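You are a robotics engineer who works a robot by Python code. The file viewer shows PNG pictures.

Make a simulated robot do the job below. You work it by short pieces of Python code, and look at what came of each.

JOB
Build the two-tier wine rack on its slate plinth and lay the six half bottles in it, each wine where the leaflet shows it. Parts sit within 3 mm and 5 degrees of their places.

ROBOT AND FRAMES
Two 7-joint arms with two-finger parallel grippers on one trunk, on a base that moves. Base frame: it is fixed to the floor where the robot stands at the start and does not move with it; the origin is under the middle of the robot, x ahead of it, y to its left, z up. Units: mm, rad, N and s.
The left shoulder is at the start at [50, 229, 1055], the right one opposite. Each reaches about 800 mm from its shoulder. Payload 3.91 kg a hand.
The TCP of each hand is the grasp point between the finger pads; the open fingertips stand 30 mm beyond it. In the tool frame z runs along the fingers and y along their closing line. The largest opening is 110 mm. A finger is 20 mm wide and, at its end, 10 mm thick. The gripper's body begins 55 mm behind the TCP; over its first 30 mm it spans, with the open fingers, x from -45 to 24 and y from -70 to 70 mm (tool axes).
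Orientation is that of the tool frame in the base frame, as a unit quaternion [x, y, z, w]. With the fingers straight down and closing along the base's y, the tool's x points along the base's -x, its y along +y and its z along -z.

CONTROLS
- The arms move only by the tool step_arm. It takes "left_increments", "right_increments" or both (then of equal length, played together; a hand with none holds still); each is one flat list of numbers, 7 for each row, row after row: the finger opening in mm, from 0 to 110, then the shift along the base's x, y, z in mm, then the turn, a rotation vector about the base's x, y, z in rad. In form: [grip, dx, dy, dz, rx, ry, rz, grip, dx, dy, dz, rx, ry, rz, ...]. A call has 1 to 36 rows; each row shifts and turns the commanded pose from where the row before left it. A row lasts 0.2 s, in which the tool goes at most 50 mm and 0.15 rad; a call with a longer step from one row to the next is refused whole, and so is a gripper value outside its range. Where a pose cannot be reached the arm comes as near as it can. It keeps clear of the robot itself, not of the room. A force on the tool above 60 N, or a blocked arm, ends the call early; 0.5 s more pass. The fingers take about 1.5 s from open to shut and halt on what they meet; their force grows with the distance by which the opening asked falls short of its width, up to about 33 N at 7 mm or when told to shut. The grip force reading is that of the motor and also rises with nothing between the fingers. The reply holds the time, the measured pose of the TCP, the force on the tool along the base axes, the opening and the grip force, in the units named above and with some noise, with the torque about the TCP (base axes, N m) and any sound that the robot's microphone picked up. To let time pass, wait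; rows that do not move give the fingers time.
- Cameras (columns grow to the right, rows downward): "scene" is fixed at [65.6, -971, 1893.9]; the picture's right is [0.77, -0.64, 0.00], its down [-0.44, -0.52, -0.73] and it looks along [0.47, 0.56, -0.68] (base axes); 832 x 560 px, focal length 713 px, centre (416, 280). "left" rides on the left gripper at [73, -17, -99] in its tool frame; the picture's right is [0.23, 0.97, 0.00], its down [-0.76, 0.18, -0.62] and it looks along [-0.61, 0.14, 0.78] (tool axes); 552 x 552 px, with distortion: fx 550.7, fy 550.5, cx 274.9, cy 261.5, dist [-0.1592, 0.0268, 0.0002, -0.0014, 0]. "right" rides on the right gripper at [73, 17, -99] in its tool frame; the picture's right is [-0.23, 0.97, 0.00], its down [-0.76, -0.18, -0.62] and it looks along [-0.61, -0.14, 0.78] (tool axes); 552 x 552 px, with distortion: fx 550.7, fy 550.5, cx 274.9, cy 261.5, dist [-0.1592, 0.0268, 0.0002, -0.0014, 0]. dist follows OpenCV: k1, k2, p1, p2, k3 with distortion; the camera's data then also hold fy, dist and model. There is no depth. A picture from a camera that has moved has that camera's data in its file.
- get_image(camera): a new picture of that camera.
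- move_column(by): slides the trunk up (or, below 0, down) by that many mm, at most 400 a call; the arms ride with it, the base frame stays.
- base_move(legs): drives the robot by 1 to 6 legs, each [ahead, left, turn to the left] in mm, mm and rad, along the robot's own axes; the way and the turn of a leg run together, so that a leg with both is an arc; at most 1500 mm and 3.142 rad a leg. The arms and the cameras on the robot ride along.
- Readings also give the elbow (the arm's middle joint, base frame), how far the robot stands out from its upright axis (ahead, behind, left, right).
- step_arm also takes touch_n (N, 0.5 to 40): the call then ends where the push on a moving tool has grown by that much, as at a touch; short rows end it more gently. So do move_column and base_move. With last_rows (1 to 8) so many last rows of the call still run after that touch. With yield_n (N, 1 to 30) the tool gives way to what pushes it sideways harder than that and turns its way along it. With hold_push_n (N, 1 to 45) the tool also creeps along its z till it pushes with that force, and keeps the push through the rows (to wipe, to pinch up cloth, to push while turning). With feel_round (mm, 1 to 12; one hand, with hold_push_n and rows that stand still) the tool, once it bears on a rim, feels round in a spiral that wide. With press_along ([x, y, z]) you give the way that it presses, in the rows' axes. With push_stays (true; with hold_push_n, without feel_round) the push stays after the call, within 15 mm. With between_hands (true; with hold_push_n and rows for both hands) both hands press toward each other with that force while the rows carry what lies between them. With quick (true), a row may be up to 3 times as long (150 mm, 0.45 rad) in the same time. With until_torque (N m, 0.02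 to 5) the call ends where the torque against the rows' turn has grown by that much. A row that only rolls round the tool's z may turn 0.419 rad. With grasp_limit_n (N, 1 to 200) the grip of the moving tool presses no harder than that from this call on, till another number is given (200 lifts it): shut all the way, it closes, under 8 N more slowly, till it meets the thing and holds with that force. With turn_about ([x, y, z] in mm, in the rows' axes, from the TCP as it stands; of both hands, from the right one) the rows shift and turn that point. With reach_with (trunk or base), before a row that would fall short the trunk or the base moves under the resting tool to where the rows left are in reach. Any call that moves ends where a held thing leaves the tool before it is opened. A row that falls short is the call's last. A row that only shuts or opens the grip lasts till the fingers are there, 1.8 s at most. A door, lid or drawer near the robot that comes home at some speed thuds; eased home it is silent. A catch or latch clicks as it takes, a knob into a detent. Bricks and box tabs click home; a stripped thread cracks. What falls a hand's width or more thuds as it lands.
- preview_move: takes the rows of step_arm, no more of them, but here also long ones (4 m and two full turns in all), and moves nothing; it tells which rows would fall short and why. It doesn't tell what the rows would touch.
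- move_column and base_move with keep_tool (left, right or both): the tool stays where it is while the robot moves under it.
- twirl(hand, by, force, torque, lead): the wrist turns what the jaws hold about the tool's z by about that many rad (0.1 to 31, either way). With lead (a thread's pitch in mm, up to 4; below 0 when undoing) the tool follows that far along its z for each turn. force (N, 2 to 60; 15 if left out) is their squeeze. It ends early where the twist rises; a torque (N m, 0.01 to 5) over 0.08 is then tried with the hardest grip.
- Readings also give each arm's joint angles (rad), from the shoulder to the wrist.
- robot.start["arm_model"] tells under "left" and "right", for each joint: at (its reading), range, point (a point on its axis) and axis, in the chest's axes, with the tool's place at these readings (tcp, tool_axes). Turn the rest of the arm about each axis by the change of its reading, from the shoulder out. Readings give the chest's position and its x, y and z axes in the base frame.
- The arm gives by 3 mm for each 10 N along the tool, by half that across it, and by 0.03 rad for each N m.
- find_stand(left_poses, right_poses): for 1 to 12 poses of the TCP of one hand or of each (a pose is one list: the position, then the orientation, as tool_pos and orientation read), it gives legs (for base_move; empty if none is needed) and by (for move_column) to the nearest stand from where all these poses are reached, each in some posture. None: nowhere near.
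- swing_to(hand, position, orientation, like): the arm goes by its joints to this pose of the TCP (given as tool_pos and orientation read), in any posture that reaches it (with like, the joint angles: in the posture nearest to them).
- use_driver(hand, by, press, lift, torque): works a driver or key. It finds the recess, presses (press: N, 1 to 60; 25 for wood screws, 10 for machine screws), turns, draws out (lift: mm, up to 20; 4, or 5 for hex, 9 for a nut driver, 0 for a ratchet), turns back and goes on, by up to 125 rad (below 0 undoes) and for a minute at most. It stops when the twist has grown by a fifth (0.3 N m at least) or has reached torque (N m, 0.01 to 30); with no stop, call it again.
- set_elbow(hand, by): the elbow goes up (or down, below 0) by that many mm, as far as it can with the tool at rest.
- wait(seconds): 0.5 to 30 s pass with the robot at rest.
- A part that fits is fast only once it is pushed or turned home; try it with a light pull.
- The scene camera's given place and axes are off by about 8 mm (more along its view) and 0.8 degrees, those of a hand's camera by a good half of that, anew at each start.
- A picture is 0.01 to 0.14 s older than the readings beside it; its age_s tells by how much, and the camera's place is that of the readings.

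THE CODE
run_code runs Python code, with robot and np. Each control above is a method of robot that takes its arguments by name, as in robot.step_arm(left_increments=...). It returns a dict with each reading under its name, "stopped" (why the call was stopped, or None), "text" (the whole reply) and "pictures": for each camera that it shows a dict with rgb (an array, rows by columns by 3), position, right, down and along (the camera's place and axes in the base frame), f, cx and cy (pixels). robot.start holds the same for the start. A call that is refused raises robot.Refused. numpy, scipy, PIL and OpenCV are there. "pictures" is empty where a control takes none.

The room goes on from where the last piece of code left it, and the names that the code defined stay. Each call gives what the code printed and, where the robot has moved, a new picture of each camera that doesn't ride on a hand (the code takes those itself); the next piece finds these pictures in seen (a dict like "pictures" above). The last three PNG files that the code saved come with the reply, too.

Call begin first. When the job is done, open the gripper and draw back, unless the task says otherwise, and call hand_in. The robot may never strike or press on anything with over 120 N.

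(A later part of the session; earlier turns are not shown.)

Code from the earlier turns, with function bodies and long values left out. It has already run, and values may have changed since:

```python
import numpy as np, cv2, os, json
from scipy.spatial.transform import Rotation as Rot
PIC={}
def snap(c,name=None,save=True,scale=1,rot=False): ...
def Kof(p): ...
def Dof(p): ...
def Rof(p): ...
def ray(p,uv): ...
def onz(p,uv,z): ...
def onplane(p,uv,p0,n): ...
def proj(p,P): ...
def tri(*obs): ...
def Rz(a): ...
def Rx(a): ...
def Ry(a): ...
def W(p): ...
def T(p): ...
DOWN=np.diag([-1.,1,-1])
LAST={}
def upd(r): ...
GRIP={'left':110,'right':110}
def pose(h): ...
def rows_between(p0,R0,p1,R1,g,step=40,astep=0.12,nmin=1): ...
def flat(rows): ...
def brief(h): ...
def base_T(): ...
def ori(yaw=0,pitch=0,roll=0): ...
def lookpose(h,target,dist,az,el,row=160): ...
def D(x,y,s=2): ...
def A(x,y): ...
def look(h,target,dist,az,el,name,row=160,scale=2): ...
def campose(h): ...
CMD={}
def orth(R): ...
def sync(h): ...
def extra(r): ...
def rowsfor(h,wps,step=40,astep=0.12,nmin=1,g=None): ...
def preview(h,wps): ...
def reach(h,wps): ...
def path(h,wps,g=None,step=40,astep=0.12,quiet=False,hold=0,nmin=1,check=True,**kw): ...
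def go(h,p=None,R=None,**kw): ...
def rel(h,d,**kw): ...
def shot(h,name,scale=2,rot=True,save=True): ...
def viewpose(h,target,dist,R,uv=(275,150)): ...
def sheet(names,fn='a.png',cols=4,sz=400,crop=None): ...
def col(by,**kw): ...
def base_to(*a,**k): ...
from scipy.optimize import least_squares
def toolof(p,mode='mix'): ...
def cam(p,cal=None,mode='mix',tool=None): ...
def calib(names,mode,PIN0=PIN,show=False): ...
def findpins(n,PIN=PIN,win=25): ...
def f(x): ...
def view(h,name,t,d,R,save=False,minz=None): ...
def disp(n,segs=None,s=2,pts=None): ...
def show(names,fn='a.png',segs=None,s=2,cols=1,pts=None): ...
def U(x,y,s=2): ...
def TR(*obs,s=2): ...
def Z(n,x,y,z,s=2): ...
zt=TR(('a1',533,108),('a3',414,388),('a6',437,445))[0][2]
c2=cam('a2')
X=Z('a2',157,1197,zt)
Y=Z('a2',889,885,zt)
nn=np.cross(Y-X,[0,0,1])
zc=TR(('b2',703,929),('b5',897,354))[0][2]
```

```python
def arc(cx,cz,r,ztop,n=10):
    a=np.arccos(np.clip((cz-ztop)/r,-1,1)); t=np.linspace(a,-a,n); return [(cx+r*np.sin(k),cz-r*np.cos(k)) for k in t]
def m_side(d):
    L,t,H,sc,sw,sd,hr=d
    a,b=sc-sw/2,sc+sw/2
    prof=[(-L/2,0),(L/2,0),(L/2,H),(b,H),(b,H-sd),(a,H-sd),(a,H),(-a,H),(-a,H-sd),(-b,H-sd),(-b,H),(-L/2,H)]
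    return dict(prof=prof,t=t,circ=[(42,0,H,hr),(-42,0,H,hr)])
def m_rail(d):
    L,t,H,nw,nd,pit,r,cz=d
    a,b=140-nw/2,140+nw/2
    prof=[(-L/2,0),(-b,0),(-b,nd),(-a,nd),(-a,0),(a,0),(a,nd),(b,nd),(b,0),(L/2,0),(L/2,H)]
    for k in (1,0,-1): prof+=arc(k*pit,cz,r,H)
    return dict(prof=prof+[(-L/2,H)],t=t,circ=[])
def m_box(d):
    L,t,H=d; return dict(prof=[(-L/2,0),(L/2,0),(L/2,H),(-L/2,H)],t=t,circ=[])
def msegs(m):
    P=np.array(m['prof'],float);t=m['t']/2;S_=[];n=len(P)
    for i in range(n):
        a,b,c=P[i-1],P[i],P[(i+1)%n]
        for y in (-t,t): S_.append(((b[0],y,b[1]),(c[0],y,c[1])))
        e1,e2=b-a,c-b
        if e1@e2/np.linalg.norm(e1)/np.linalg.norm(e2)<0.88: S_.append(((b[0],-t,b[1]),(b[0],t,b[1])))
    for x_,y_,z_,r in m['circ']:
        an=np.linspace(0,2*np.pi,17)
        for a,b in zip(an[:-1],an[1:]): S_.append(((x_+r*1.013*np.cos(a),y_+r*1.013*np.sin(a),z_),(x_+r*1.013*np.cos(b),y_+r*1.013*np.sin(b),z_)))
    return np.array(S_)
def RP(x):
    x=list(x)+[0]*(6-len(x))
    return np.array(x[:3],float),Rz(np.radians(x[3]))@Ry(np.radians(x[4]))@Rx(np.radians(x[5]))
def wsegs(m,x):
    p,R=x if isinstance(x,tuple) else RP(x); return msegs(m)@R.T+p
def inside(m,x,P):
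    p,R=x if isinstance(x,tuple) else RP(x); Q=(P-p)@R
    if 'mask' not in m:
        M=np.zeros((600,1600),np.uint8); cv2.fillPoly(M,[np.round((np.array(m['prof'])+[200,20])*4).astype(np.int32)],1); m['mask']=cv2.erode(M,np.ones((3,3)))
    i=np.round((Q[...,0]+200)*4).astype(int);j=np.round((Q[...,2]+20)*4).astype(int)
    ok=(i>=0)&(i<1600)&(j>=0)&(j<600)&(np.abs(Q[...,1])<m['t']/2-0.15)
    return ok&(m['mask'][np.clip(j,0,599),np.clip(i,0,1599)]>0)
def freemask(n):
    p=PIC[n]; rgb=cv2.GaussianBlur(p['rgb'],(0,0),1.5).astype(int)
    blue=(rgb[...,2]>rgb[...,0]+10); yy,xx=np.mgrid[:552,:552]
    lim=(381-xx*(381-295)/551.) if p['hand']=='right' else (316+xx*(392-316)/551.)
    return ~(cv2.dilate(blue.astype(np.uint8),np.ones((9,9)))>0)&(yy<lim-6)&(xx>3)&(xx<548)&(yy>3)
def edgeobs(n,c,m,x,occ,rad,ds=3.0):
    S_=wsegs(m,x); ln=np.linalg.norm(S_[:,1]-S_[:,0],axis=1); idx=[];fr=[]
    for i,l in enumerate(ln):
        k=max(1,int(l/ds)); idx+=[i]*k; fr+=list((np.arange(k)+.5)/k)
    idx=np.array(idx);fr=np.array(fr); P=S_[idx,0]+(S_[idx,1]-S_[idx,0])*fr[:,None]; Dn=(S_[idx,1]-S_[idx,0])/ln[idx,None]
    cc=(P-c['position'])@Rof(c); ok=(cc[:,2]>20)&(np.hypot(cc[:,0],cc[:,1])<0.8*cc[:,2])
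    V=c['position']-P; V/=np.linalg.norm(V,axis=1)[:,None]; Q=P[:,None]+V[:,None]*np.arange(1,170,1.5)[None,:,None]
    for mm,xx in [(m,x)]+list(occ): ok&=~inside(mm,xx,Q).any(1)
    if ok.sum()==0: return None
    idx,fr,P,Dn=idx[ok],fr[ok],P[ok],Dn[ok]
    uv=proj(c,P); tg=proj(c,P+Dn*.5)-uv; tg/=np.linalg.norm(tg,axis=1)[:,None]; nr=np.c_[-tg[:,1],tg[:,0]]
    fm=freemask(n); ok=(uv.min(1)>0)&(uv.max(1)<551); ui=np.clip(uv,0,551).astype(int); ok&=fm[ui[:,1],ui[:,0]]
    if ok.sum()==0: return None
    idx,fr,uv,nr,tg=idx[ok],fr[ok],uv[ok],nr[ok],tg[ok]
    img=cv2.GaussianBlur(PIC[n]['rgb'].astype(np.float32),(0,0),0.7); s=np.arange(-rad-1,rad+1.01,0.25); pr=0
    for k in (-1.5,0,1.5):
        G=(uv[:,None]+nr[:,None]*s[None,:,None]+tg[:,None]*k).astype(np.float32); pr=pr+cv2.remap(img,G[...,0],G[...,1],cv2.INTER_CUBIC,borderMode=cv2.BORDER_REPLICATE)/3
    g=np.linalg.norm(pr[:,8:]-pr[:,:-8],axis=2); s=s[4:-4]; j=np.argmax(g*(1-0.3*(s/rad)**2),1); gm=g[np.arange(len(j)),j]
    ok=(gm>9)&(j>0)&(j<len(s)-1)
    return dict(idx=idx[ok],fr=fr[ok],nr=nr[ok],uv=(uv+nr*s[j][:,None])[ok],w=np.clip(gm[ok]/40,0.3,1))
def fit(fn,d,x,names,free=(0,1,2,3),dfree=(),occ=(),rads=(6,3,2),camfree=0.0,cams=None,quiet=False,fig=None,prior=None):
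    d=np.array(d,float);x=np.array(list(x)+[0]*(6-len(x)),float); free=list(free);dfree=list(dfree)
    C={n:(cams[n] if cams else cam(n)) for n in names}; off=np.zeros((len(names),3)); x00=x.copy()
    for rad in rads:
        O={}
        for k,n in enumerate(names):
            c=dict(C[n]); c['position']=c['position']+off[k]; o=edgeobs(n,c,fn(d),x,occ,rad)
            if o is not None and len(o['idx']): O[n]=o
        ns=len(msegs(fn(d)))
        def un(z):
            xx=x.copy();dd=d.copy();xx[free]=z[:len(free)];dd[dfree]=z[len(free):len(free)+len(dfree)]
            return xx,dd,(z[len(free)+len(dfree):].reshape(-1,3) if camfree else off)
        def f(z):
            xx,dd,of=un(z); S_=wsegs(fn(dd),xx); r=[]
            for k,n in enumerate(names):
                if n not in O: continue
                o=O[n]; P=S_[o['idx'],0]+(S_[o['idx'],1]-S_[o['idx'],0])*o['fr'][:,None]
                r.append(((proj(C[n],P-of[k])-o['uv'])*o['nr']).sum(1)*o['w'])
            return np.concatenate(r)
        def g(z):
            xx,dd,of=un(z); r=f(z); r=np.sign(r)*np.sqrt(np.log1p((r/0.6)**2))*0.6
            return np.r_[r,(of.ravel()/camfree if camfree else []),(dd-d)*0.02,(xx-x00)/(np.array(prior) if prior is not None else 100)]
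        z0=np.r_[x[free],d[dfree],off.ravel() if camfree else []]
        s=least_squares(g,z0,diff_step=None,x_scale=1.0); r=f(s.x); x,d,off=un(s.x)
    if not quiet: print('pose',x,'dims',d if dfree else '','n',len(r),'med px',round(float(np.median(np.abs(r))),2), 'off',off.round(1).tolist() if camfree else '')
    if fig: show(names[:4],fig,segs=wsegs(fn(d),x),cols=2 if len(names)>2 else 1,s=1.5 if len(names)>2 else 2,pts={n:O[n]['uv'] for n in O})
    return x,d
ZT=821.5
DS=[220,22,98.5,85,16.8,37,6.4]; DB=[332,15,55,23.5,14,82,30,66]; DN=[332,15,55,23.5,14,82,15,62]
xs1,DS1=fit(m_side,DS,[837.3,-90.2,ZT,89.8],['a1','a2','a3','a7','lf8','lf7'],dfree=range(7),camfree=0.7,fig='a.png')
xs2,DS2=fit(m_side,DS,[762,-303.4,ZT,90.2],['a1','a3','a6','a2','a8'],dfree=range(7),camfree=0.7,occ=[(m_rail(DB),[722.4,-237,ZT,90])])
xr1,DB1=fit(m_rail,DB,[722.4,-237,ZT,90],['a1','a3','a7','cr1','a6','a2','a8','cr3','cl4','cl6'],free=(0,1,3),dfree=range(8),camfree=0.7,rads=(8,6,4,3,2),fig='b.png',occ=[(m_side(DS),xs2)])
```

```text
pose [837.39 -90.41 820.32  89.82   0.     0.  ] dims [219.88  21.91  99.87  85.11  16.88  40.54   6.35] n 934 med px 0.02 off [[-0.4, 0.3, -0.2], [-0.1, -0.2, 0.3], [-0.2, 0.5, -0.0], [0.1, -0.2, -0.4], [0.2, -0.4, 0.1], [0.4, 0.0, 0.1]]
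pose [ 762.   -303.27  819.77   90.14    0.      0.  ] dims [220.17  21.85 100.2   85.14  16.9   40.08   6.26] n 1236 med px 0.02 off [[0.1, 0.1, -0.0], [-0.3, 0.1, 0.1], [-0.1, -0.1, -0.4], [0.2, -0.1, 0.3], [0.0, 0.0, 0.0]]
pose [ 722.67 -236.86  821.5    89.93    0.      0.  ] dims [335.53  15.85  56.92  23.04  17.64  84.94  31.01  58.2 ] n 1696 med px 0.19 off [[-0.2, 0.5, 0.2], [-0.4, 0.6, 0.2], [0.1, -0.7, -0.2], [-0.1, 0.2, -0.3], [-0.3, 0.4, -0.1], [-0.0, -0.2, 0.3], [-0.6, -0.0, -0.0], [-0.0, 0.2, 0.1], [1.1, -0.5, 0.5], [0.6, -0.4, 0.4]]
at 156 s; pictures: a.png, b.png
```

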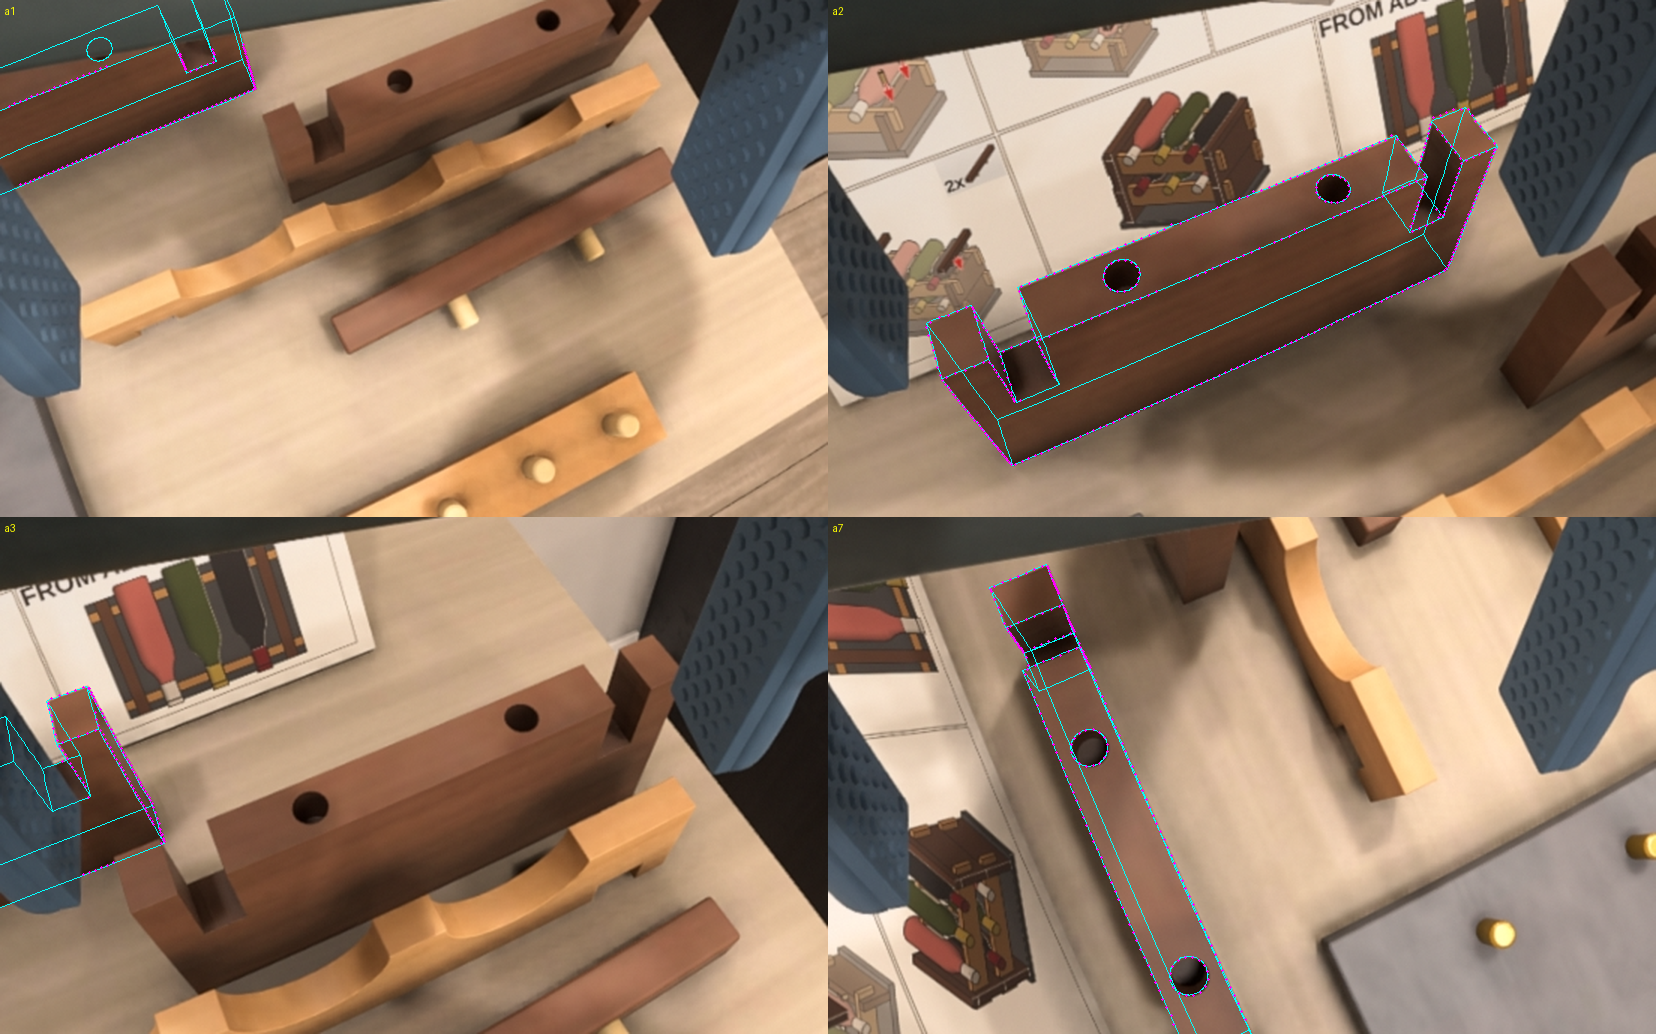

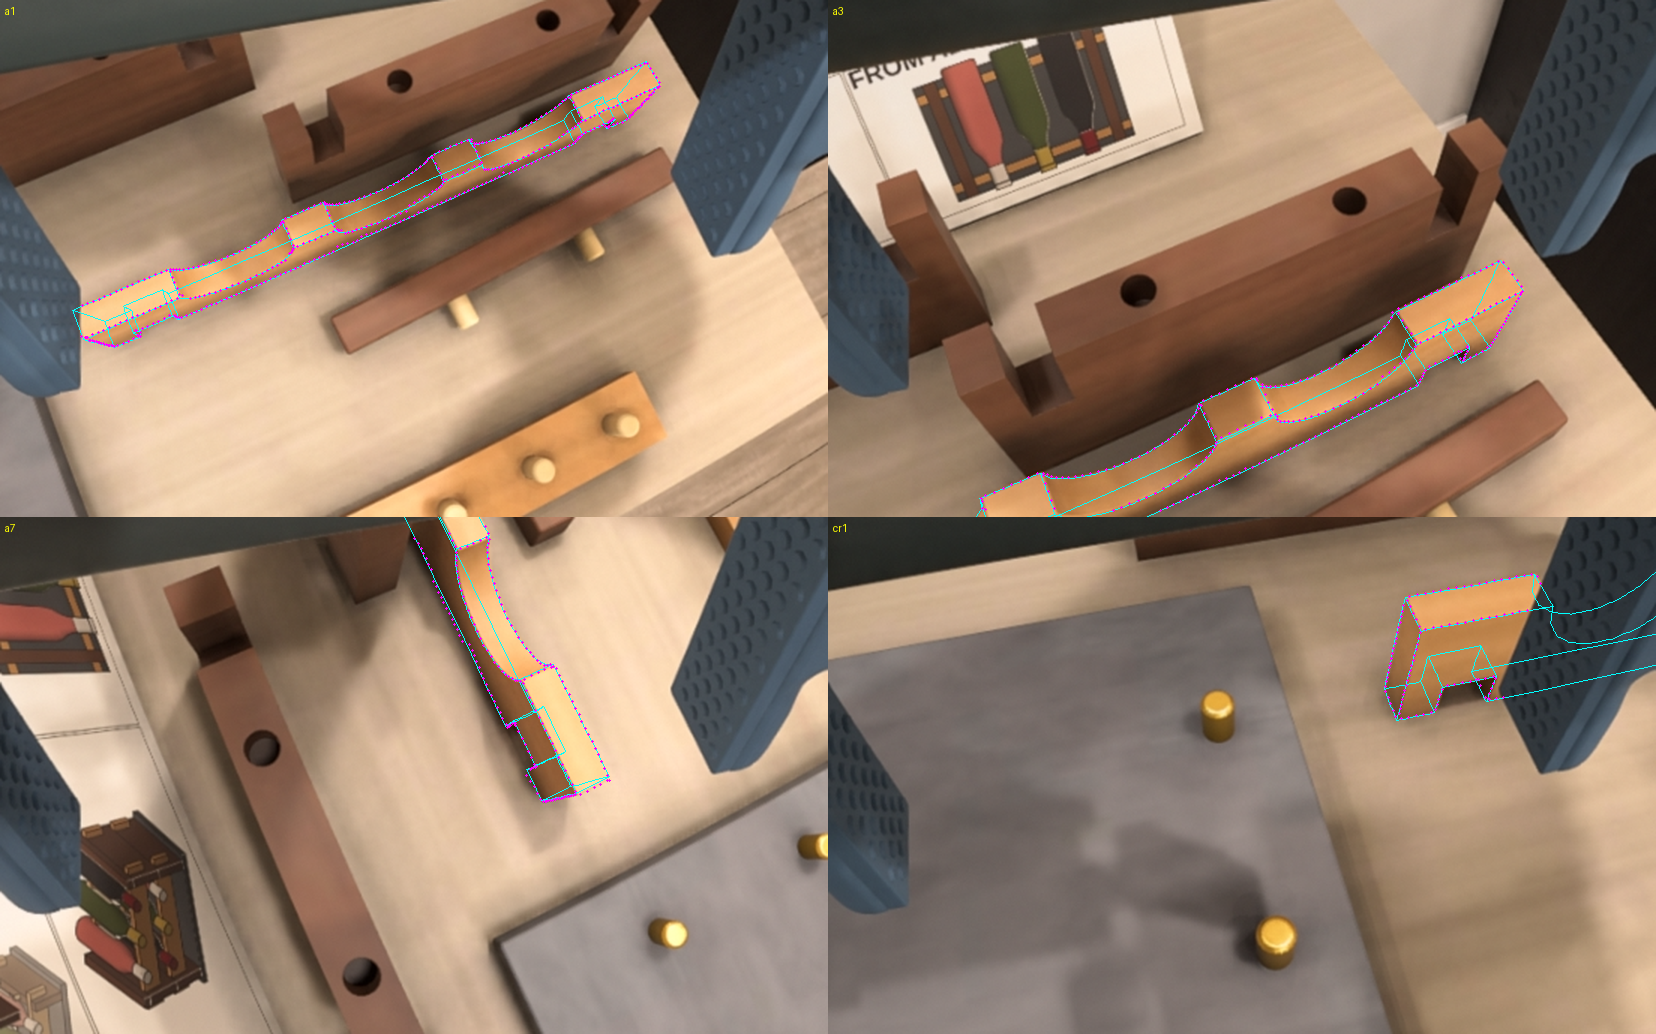

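```python
ZT=820.0
DS=[220,22,100,85,17,40,6.3]
xr1,DB1=fit(m_rail,DB1,[722.6,-236.9,ZT,90],['a1','a3','a7','cr1','a6','a2','a8','cr3','cl4','cl6'],free=(0,1,3),dfree=range(8),camfree=0.7,rads=(4,3,2),occ=[(m_side(DS),xs2)])
xp,DP=fit(m_box,[336,220,25],[671.3,144.2,ZT,90],['cr0','cr1','cr4','cr8','cr11','cr14','cl0','cl8','cl13','cl2','cl7'],free=(0,1,3),dfree=range(3),camfree=0.7,rads=(12,8,4,2),fig='a.png')
xs3,_=fit(m_side,DS,[577,572,ZT,90],['b1','b4','b6'],camfree=0.7)
xs4,_=fit(m_side,DS,[826.3,577.6,ZT,1.1],['b1','b2','b4','b5','b6'],camfree=0.7)
DN=[336,16,58,23,18,85,15,58]
xrA,DN1=fit(m_rail,DN,[868,640,ZT,-4.8],['b4','b2','b1','b5','b6'],free=(0,1,3),dfree=range(8),camfree=0.7,rads=(8,6,4,3,2),fig='b.png',occ=[(m_side(DS),xs4)])
xrB,DN2=fit(m_rail,DN,[815,696,ZT,1],['b4','b2','b1','b5','b6'],free=(0,1,3),dfree=range(8),camfree=0.7,rads=(8,6,4,3,2),occ=[(m_rail(DN),xrA)])
```

```text
pose [ 722.89 -237.12  820.     89.93    0.      0.  ] dims [335.82  15.87  57.43  23.14  17.98  85.05  31.05  58.69] n 1732 med px 0.19 off [[-0.2, 0.3, -0.0], [-0.4, 0.4, -0.2], [0.5, -0.8, -0.4], [-0.4, 0.4, -0.6], [-0.0, 0.1, -0.3], [0.1, -0.0, 0.2], [-0.3, -0.1, -0.1], [-0.3, 0.2, 0.0], [0.7, -0.5, 0.3], [0.3, -0.1, 0.3]]
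pose [671.59 144.35 820.    89.92   0.     0.  ] dims [336.97 221.26  20.22] n 2467 med px 0.21 off [[-0.6, 1.0, 0.2], [-0.8, -0.0, -0.7], [0.5, 0.5, -0.5], [0.7, 0.5, -0.4], [-0.2, -0.2, -0.5], [-0.3, -1.9, -0.9], [-0.1, 0.0, -0.4], [0.4, -1.8, -1.0], [0.2, 0.9, 0.4], [0.7, 1.9, -0.8], [-0.4, -1.0, -0.7]]
pose [577.09 571.85 819.99  90.24   0.     0.  ] dims  n 829 med px 0.2 off [[0.1, -0.4, -0.6], [0.1, 0.9, 0.3], [-0.2, -0.5, 0.3]]
pose [826.21 577.54 820.02   1.14   0.     0.  ] dims  n 1825 med px 0.2 off [[-0.2, 0.1, 0.1], [0.2, -1.1, -0.3], [-0.3, 1.3, 0.2], [0.5, 0.7, 0.4], [-0.2, -1.0, -0.3]]
pose [870.07 640.64 820.    -4.5    0.     0.  ] dims [337.05  16.35  56.94  22.63  18.15  85.3   15.08  58.74] n 1539 med px 0.02 off [[-0.2, 1.5, 0.2], [0.2, -1.2, -0.3], [-0.2, -0.0, -0.5], [0.6, 0.6, 0.5], [-0.5, -0.8, -0.2]]
pose [816.76 697.81 820.     1.21   0.     0.  ] dims [336.63  16.2   57.32  23.49  18.8   85.2   15.13  59.26] n 1527 med px 0.02 off [[-0.4, 1.5, 0.6], [0.2, -1.2, -0.5], [-0.2, 0.0, -0.5], [0.7, 0.5, 0.5], [-0.4, -0.9, -0.3]]
at 156 s; pictures: a.png, b.png
```

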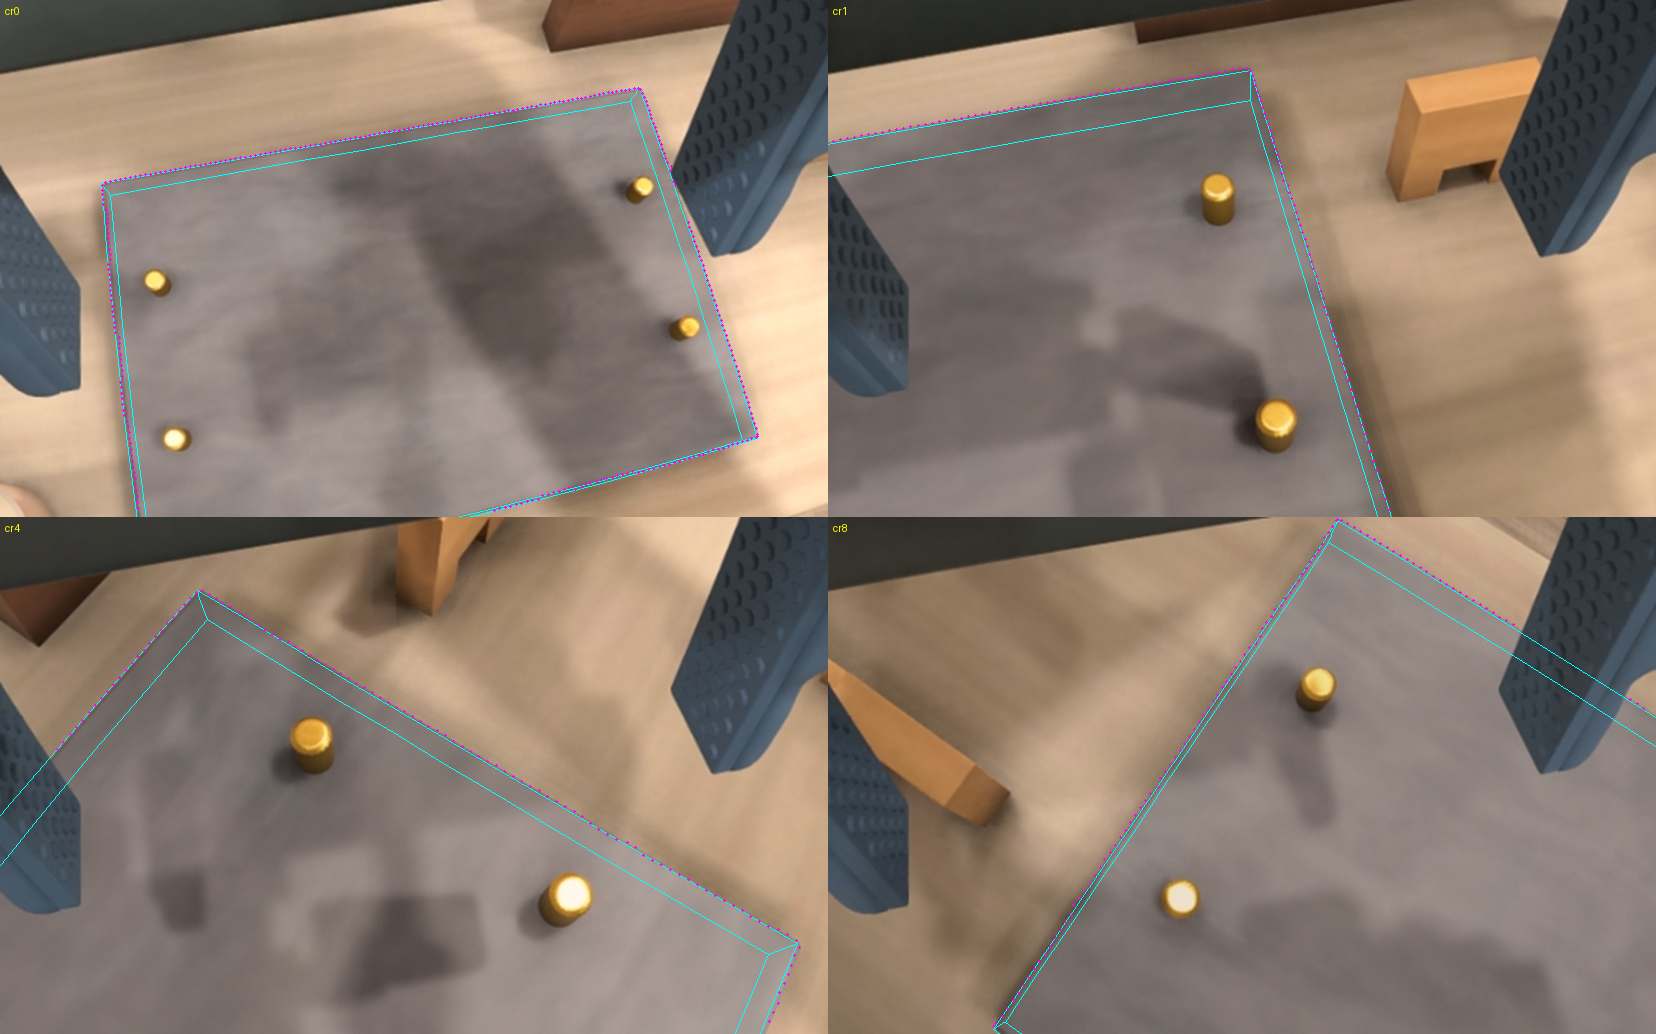

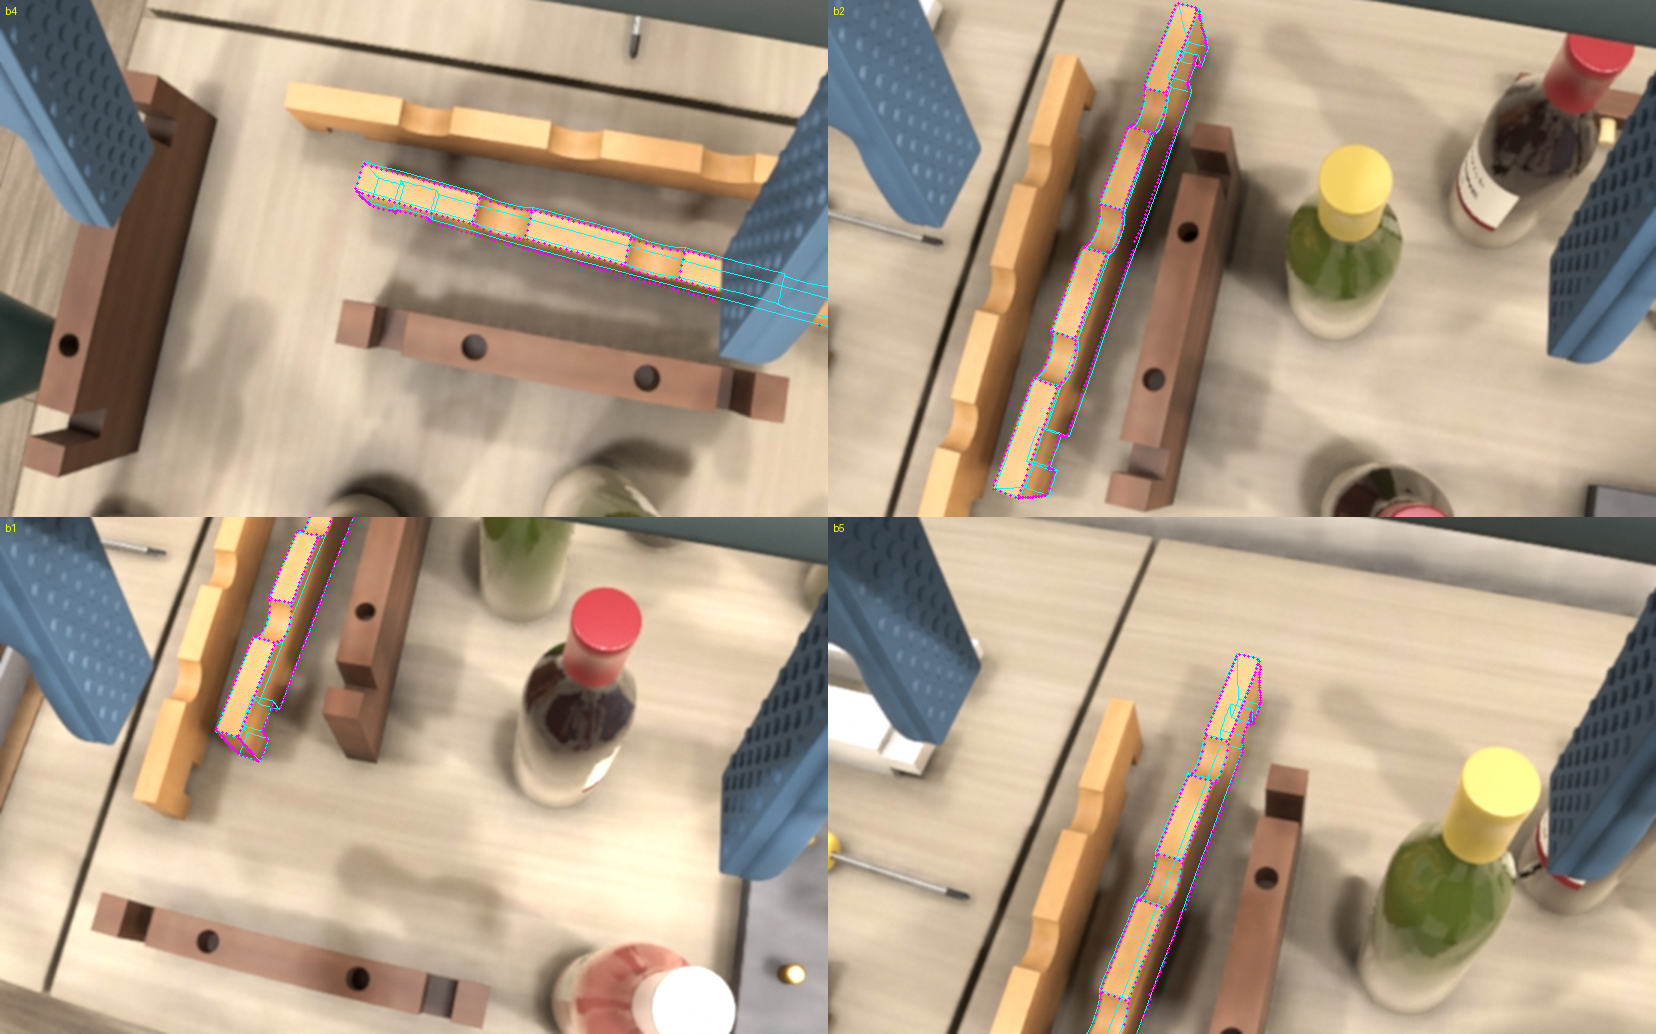

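```python
DB=[336,16,58,23,18,85,31,59];DN=[336,16,58,23,18,85,15,59];DP=[336,220,20]
def meas(h):
    a,Ra=pose(h); b,Rb=campose(h); return (a+b)/2,orth(Ra+Rb)
def settle(h,p,R,n=2,tol=0.35,atol=0.1,verbose=True):
    for i in range(n+1):
        a,Ra=meas(h); e=np.array(p)-a; ea=Rot.from_matrix(R@Ra.T).as_rotvec()
        if i==n or (np.abs(e).max()<tol and np.degrees(np.abs(ea).max())<atol): break
        assert np.linalg.norm(e)<8 and np.linalg.norm(ea)<0.06,(e,ea)
        go(h,CMD[h][0]+e*0.8,Rot.from_rotvec(ea*0.9).as_matrix()@CMD[h][1],quiet=True,check=False)
    if verbose: print('settled',h,a,'err',-e,np.degrees(-ea))
def grip(h,g,n=1,**kw):
    GRIP[h]=g; r=upd(robot.step_arm(**{h+'_increments':[g,0,0,0,0,0,0]*n},**kw)); extra(r); brief(h); return r
def force(h,t=0.6):
    r=upd(robot.wait(seconds=t)); extra(r); return T(r[h+'_mean force']),T(r[h+'_moment'])
go('left',(640,720,1230),ori(90,0),quiet=True)
base_to(310,150,0)
R=ori(xs1[3]-180,0); p=np.array([xs1[0],xs1[1],914.])+R[:,0]*4
go('right',p+[0,0,150],R,g=50)
go('right',p+[0,0,60],R); settle('right',p+[0,0,60],R)
shot('right','g1',save=False)
x,_=fit(m_side,DS,xs1,['g1'],fig='a.png')
```

```text
base [312.3  153.54  -0.  ] None [402.0, 295.0, 597.0, 582.0]
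right p=[ 834.63  -86.06 1063.1 ] z=[-0.004, 0.001, -1.0] y=[1.0, -0.005, -0.004] F=[ 0.17  0.15 -0.1 ] open=50.7 gf=0.1 stop=None
   err [-2.77  0.35 -0.9 ] [ 0.05  0.25 -0.13]
right p=[836.4  -86.81 973.  ] z=[-0.002, 0.001, -1.0] y=[1.0, -0.005, -0.002] F=[ 0.38 -0.62 -0.4 ] open=50.7 gf=0.0 stop=None
   err [-1.  -0.4 -1. ] [ 0.07  0.09 -0.13]
settled right [836.79 -85.94 973.42] err [-0.61  0.47 -0.58] [-0.2  -0.24  0.5 ]
pose [837.65 -89.8  821.01  89.96   0.     0.  ] dims  n 201 med px 0.18 off
at 167 s; pictures: scene, a.png
```

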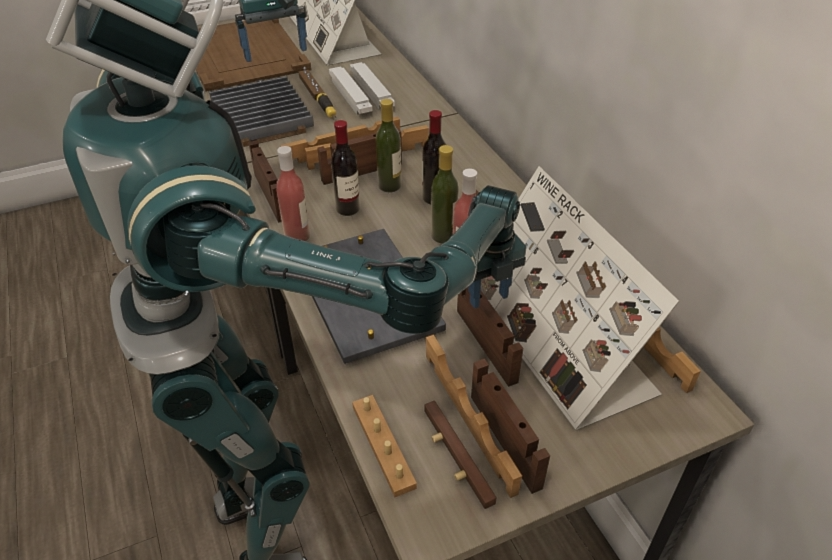

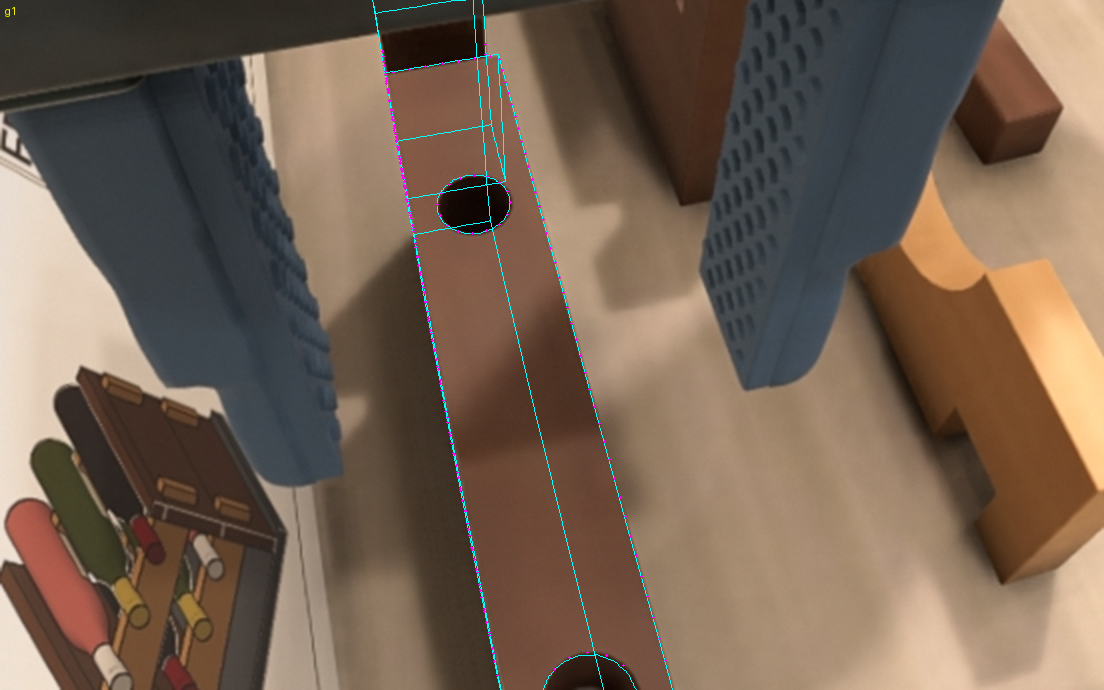

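```python
def st(h,p,R):
    a,Ra=pose(h); b,Rb=campose(h); c,Rc=CMD[h]
    f=lambda Q:np.degrees(Rot.from_matrix(Q@R.T).as_rotvec())
    print('cmd',c-p,f(Rc),'| tool',a-p,f(Ra),'| cam',b-p,f(Rb),LAST[h+'_joint angles'])
P_=p+[0,0,60]
st('right',P_,R)
for k in range(2):
    upd(robot.wait(seconds=1)); st('right',P_,R)
for k in range(4):
    go('right',None,Rz(np.radians(-0.2))@CMD['right'][1],quiet=True,check=False); st('right',P_,R)
for k in range(4):
    go('right',None,Rz(np.radians(0.2))@CMD['right'][1],quiet=True,check=False); st('right',P_,R)
for k in range(4):
    rel('right',[0.5,0,0],quiet=True,check=False); st('right',P_,R)
for k in range(4):
    rel('right',[-0.5,0,0],quiet=True,check=False); st('right',P_,R)
```

```text
cmd [-0.07  1.3   0.73] [-0.03 -0.21  0.26] | tool [-0.42  0.49 -0.5 ] [-0.14 -0.18  0.51] | cam [-0.8   0.45 -0.66] [-0.25 -0.3   0.49] [1.422, 0.726, -1.621, 1.454, -1.67, 1.407, -0.838]
cmd [-0.07  1.3   0.73] [-0.03 -0.21  0.26] | tool [-0.37  0.3  -0.5 ] [-0.14 -0.18  0.51] | cam [-0.65  0.19 -0.56] [-0.26 -0.31  0.47] [1.422, 0.728, -1.621, 1.454, -1.67, 1.407, -0.838]
cmd [-0.07  1.3   0.73] [-0.03 -0.21  0.26] | tool [-0.37  0.3  -0.5 ] [-0.14 -0.18  0.51] | cam [-0.68  0.29 -0.66] [-0.26 -0.3   0.47] [1.422, 0.728, -1.621, 1.454, -1.67, 1.407, -0.838]
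cmd [-0.07  1.3   0.73] [-0.03 -0.21  0.06] | tool [-0.4   0.39 -0.5 ] [-0.14 -0.18  0.51] | cam [-0.67  0.29 -0.56] [-0.25 -0.3   0.47] [1.422, 0.728, -1.621, 1.454, -1.67, 1.407, -0.838]
cmd [-0.07  1.3   0.73] [-0.03 -0.21 -0.14] | tool [-0.4   0.39 -0.4 ] [-0.05 -0.25 -0.13] | cam [ 0.27 -0.52  0.01] [-0.18 -0.41 -0.16] [1.422, 0.728, -1.621, 1.454, -1.67, 1.407, -0.831]
cmd [-0.07  1.3   0.73] [-0.03 -0.21 -0.34] | tool [-0.4   0.39 -0.4 ] [-0.12 -0.34 -0.22] | cam [ 0.31 -0.48  0.01] [-0.18 -0.41 -0.2 ] [1.422, 0.728, -1.62, 1.454, -1.67, 1.407, -0.829]
cmd [-0.07  1.3   0.73] [-0.03 -0.21 -0.54] | tool [-0.4   0.39 -0.5 ] [-0.05 -0.25 -0.54] | cam [ 0.83  0.68 -0.03] [-0.23 -0.42 -0.61] [1.422, 0.726, -1.62, 1.454, -1.67, 1.407, -0.82]
cmd [-0.07  1.3   0.73] [-0.03 -0.21 -0.34] | tool [-0.4   0.39 -0.5 ] [-0.05 -0.25 -0.7 ] | cam [ 0.91  0.62 -0.03] [-0.23 -0.42 -0.65] [1.422, 0.726, -1.62, 1.454, -1.67, 1.408, -0.82]
cmd [-0.07  1.3   0.73] [-0.03 -0.21 -0.14] | tool [-0.4   0.39 -0.5 ] [-0.12 -0.34 -0.13] | cam [-1.36  0.42  0.32] [-0.17 -0.33 -0.14] [1.422, 0.726, -1.62, 1.454, -1.67, 1.407, -0.829]
cmd [-0.07  1.3   0.73] [-0.03 -0.21  0.06] | tool [-0.4   0.39 -0.5 ] [-0.12 -0.34 -0.06] | cam [-1.32  0.42  0.32] [-0.17 -0.33 -0.11] [1.422, 0.726, -1.62, 1.454, -1.67, 1.407, -0.829]
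cmd [-0.07  1.3   0.73] [-0.03 -0.21  0.26] | tool [-0.4   0.39 -0.5 ] [-0.03 -0.41  0.28] | cam [-0.39  0.3  -1.11] [-0.23 -0.37  0.26] [1.422, 0.728, -1.62, 1.454, -1.67, 1.407, -0.836]
cmd [0.43 1.3  0.73] [-0.03 -0.21  0.26] | tool [-0.37  0.3  -0.5 ] [-0.03 -0.41  0.28] | cam [-0.46  0.36 -1.11] [-0.23 -0.37  0.3 ] [1.422, 0.728, -1.62, 1.454, -1.67, 1.407, -0.838]
cmd [0.93 1.3  0.73] [-0.03 -0.21  0.26] | tool [-0.49  1.09  0.3 ] [-0.03 -0.41  0.28] | cam [ 0.04  0.5  -0.45] [-0.28 -0.38  0.32] [1.422, 0.723, -1.62, 1.447, -1.67, 1.408, -0.84]
cmd [1.43 1.3  0.73] [-0.03 -0.21  0.26] | tool [-0.61  1.16  0.4 ] [-0.03 -0.41  0.28] | cam [-0.05  0.58 -0.36] [-0.28 -0.39  0.33] [1.422, 0.723, -1.62, 1.447, -1.67, 1.408, -0.84]
cmd [1.93 1.3  0.73] [-0.03 -0.21  0.26] | tool [1.14 0.82 0.7 ] [-0.03 -0.41  0.35] | cam [ 1.69 -0.58 -0.19] [-0.23 -0.27  0.37] [1.422, 0.721, -1.62, 1.442, -1.669, 1.408, -0.843]
cmd [1.43 1.3  0.73] [-0.03 -0.21  0.26] | tool [-0.72  1.55 -0.6 ] [-0.03 -0.41  0.35] | cam [ 1.84  2.53 -0.25] [-0.18 -0.27  0.42] [1.422, 0.723, -1.62, 1.447, -1.67, 1.408, -0.84]
cmd [0.93 1.3  0.73] [-0.03 -0.21  0.26] | tool [-0.79  1.42 -0.7 ] [-0.03 -0.41  0.35] | cam [ 1.84  2.42 -0.24] [-0.18 -0.26  0.41] [1.422, 0.723, -1.62, 1.447, -1.67, 1.408, -0.84]
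cmd [0.43 1.3  0.73] [-0.03 -0.21  0.26] | tool [-0.79  1.42 -0.7 ] [-0.12 -0.34  0.44] | cam [ 1.83  2.42 -0.24] [-0.18 -0.26  0.41] [1.422, 0.723, -1.62, 1.447, -1.67, 1.408, -0.841]
cmd [-0.07  1.3   0.73] [-0.03 -0.21  0.26] | tool [-0.68  1.04 -1.3 ] [-0.03 -0.41  0.35] | cam [-0.9  -0.22 -0.06] [-0.19 -0.36  0.31] [1.422, 0.728, -1.62, 1.454, -1.67, 1.408, -0.838]
at 175 s; pictures: scene
```

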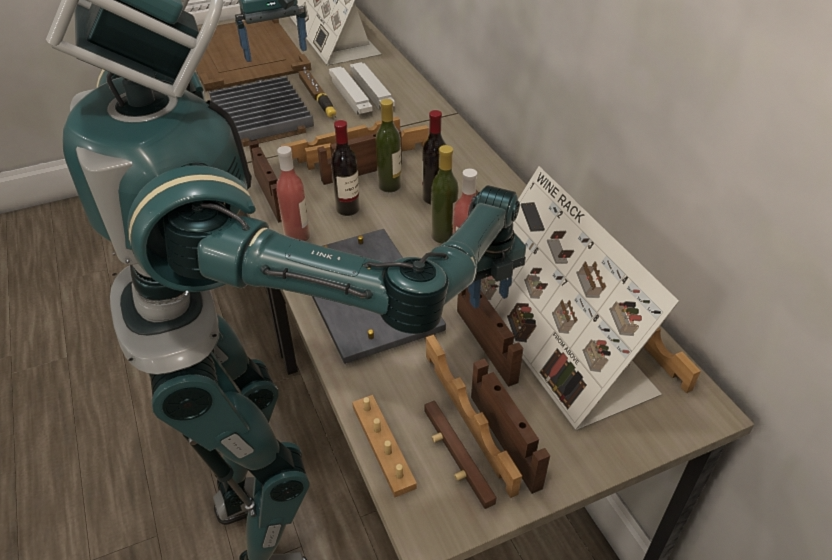

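```python
go('right',p,R,step=20); settle('right',p,R,n=1)
shot('right','g2',save=False)
grip('right',0); print(force('right'))
shot('right','g3',save=False)
def inhand(n,fn,d,x0,free=(0,1,2,3),fig=None,**kw):
    """pose of the part in a frame in which the tool is at the origin with ori(0,0)"""
    return fit(fn,d,x0,[n],free=free,cams={n:cam(n,tool=(np.zeros(3),DOWN))},**kw)[0]
def tohand(n,x):
    t,Rt=toolof(PIC[n]); p_,R_=x if isinstance(x,tuple) else RP(x); M=DOWN@Rt.T
    e=Rot.from_matrix(M@R_).as_euler('ZYX',degrees=True); return np.r_[M@(p_-t),e]
print(tohand('g2',xs1),tohand('g3',xs1))
rel('right',[0,0,30],step=10); print(force('right'))
shot('right','g4',save=False)
x0=tohand('g3',xs1)
for n in ('g2','g3','g4'): inhand(n,m_side,DS,x0,rads=(12,6,3))
show(['g3','g4'])
```

```text
right p=[836.58 -86.34 912.9 ] z=[0.003, -0.002, -1.0] y=[1.0, -0.007, 0.003] F=[ 0.14 -0.48  0.7 ] open=50.7 gf=0.1 stop=None
   err [-0.82  0.06 -1.1 ] [-0.14 -0.18 -0.22]
settled right [837.34 -86.28 913.75] err [-0.06  0.13 -0.25] [ 0.06  0.21 -0.18]
right p=[837.32 -86.76 913.9 ] z=[-0.004, 0.001, -1.0] y=[1.0, 0.003, -0.004] F=[-0.86  0.48 -0.3 ] open=21.9 gf=33.5 stop=None
(array([ 0.21, -0.08,  0.39]), array([ 0.04, -0.02, -0.03]))
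[   4.23    0.42  -93.42 -179.82    0.06   -0.21] [  3.73  -0.17 -93.78 179.65   0.    -0.22]
right p=[835.67 -86.81 944.7 ] z=[-0.006, 0.002, -1.0] y=[1.0, 0.003, -0.006] F=[-0.06 -0.54 -3.  ] open=21.9 gf=32.7 stop=None
   err [-1.64 -0.52 -0.3 ] [-0.07  0.17  0.18]
(array([-0.2 , -0.16, -3.08]), array([0.01, 0.01, 0.01]))
pose [  2.63   0.85 -89.62 178.79   0.    -0.22] dims  n 93 med px 1.21 off 
pose [  3.85   0.02 -93.25 179.45   0.    -0.22] dims  n 67 med px 0.39 off 
pose [  3.88   0.09 -93.32 179.57   0.    -0.22] dims  n 65 med px 0.27 off
at 180 s; pictures: scene, a.png
```

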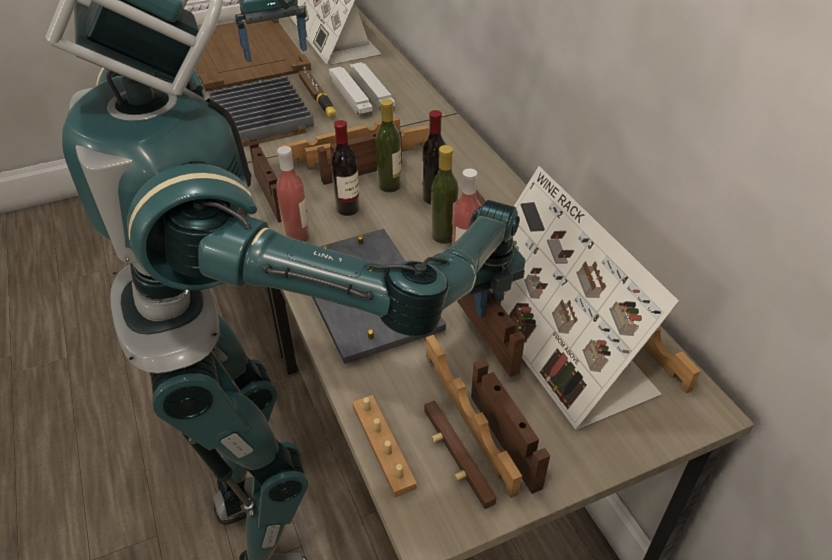

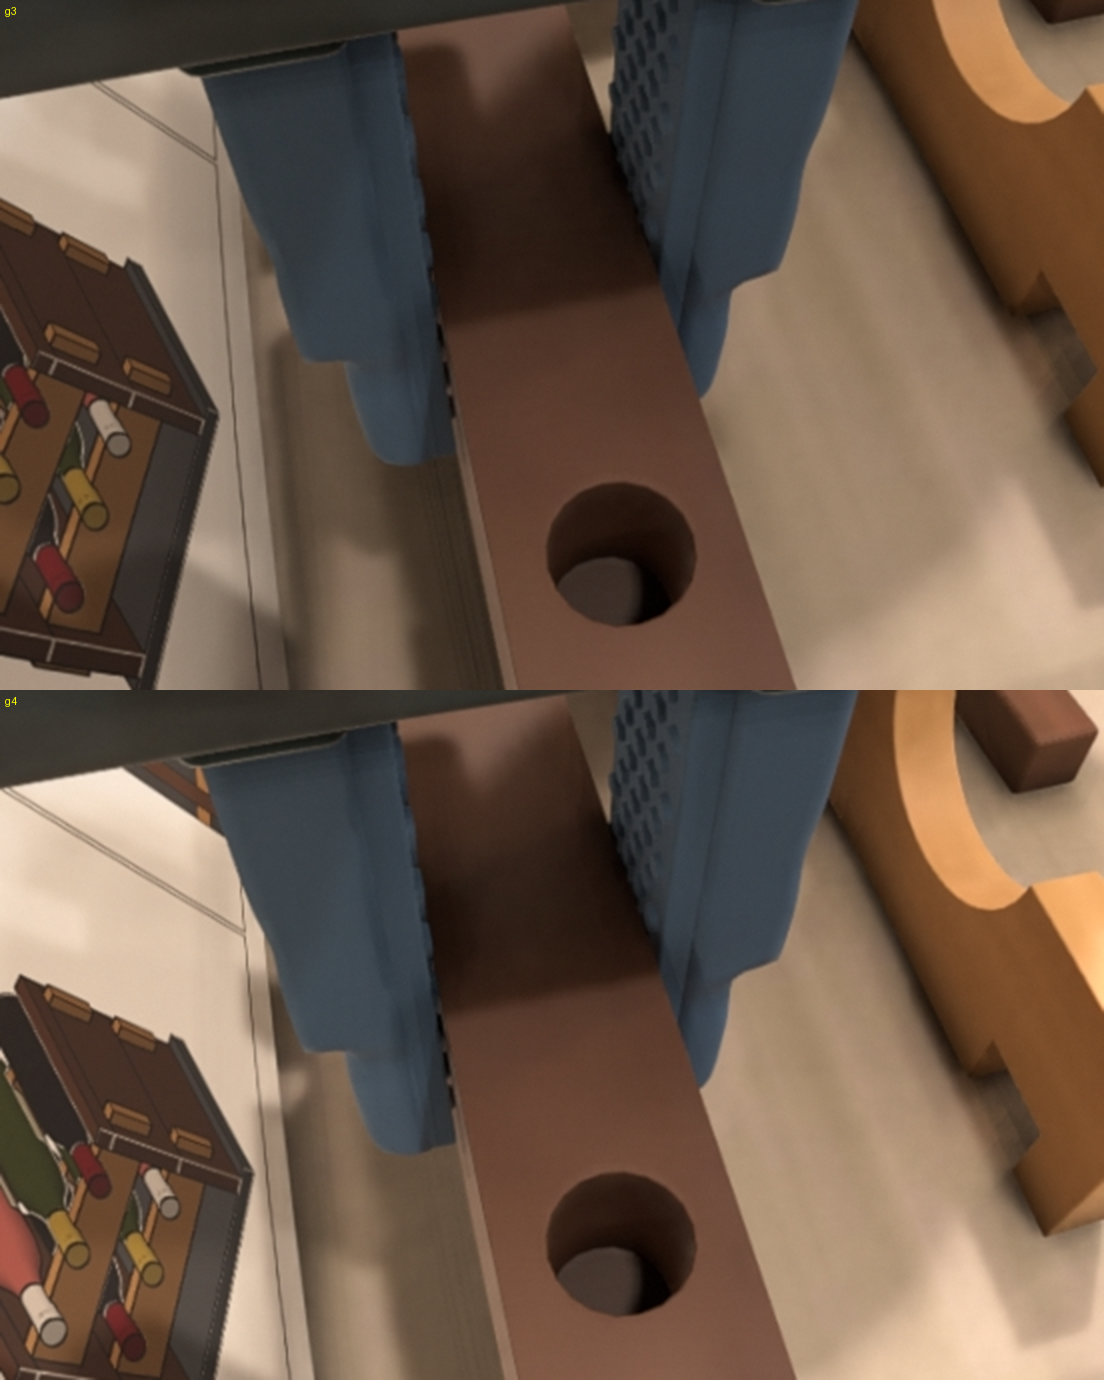

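```python
def toolfor(xh,xw):
    """tool pose that puts the part (in-hand pose xh) at world pose xw"""
    ph,Rh=RP(xh); pw,Rw=xw if isinstance(xw,tuple) else RP(xw); M=Rw@Rh.T
    return pw-M@ph, M@DOWN
def partat(xh,tool):
    ph,Rh=RP(xh); t,Rt=tool; M=Rt@DOWN.T
    return np.r_[t+M@ph,Rot.from_matrix(M@Rh).as_euler('ZYX',degrees=True)]
XH=np.array([3.85,0.05,-93.4,179.6,0,-0.1])
PYAW=-0.07
XL=np.array([671.45,284.2,840,PYAW,0,0]); XR=np.array([671.2,4.2,840,PYAW,0,0]); xp=np.array([671.35,144.2,820,90+PYAW,0,0])
up=lambda x,dz:np.array(x)+[0,0,dz,0,0,0]
p1,R1=toolfor(XH,up(XL,32)); print(p1,R1)
path('right',[((837,-86,1070),R),((720,-20,1070),R),((680,100,1070),R1),((p1[0],p1[1],1040),R1),(p1,R1)],step=30)
settle('right',p1,R1,n=2)
shot('right','g5',save=False)
DPf=[337,221.2,20.2]
x,_=fit(m_box,DPf,xp,['g5'],free=(0,1,3),occ=[(m_side(DS),partat(XH,toolof(PIC['g5'])))],fig='a.png')
print(partat(XH,toolof(PIC['g5'])))
```

```text
[675.3  284.11 965.4 ] [[ 1.    0.01  0.  ]
 [ 0.01 -1.    0.  ]
 [ 0.   -0.   -1.  ]]
right p=[674.44 283.17 962.8 ] z=[0.004, 0.003, -1.0] y=[0.007, -1.0, -0.003] F=[ 1.1  -0.21 -3.6 ] open=21.9 gf=32.9 stop=None
   err [-0.86 -0.94 -2.6 ] [ 0.05 -0.21  0.08]
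settled right [675.76 284.16 965.39] err [ 0.46  0.05 -0.01] [ 0.03 -0.13  0.09]
pose [670.23 144.21 820.    89.75   0.     0.  ] dims  n 20 med px 0.01 off 
[672.12 284.29 871.98   0.02  -0.13   0.03]
at 189 s; pictures: scene, a.png
```

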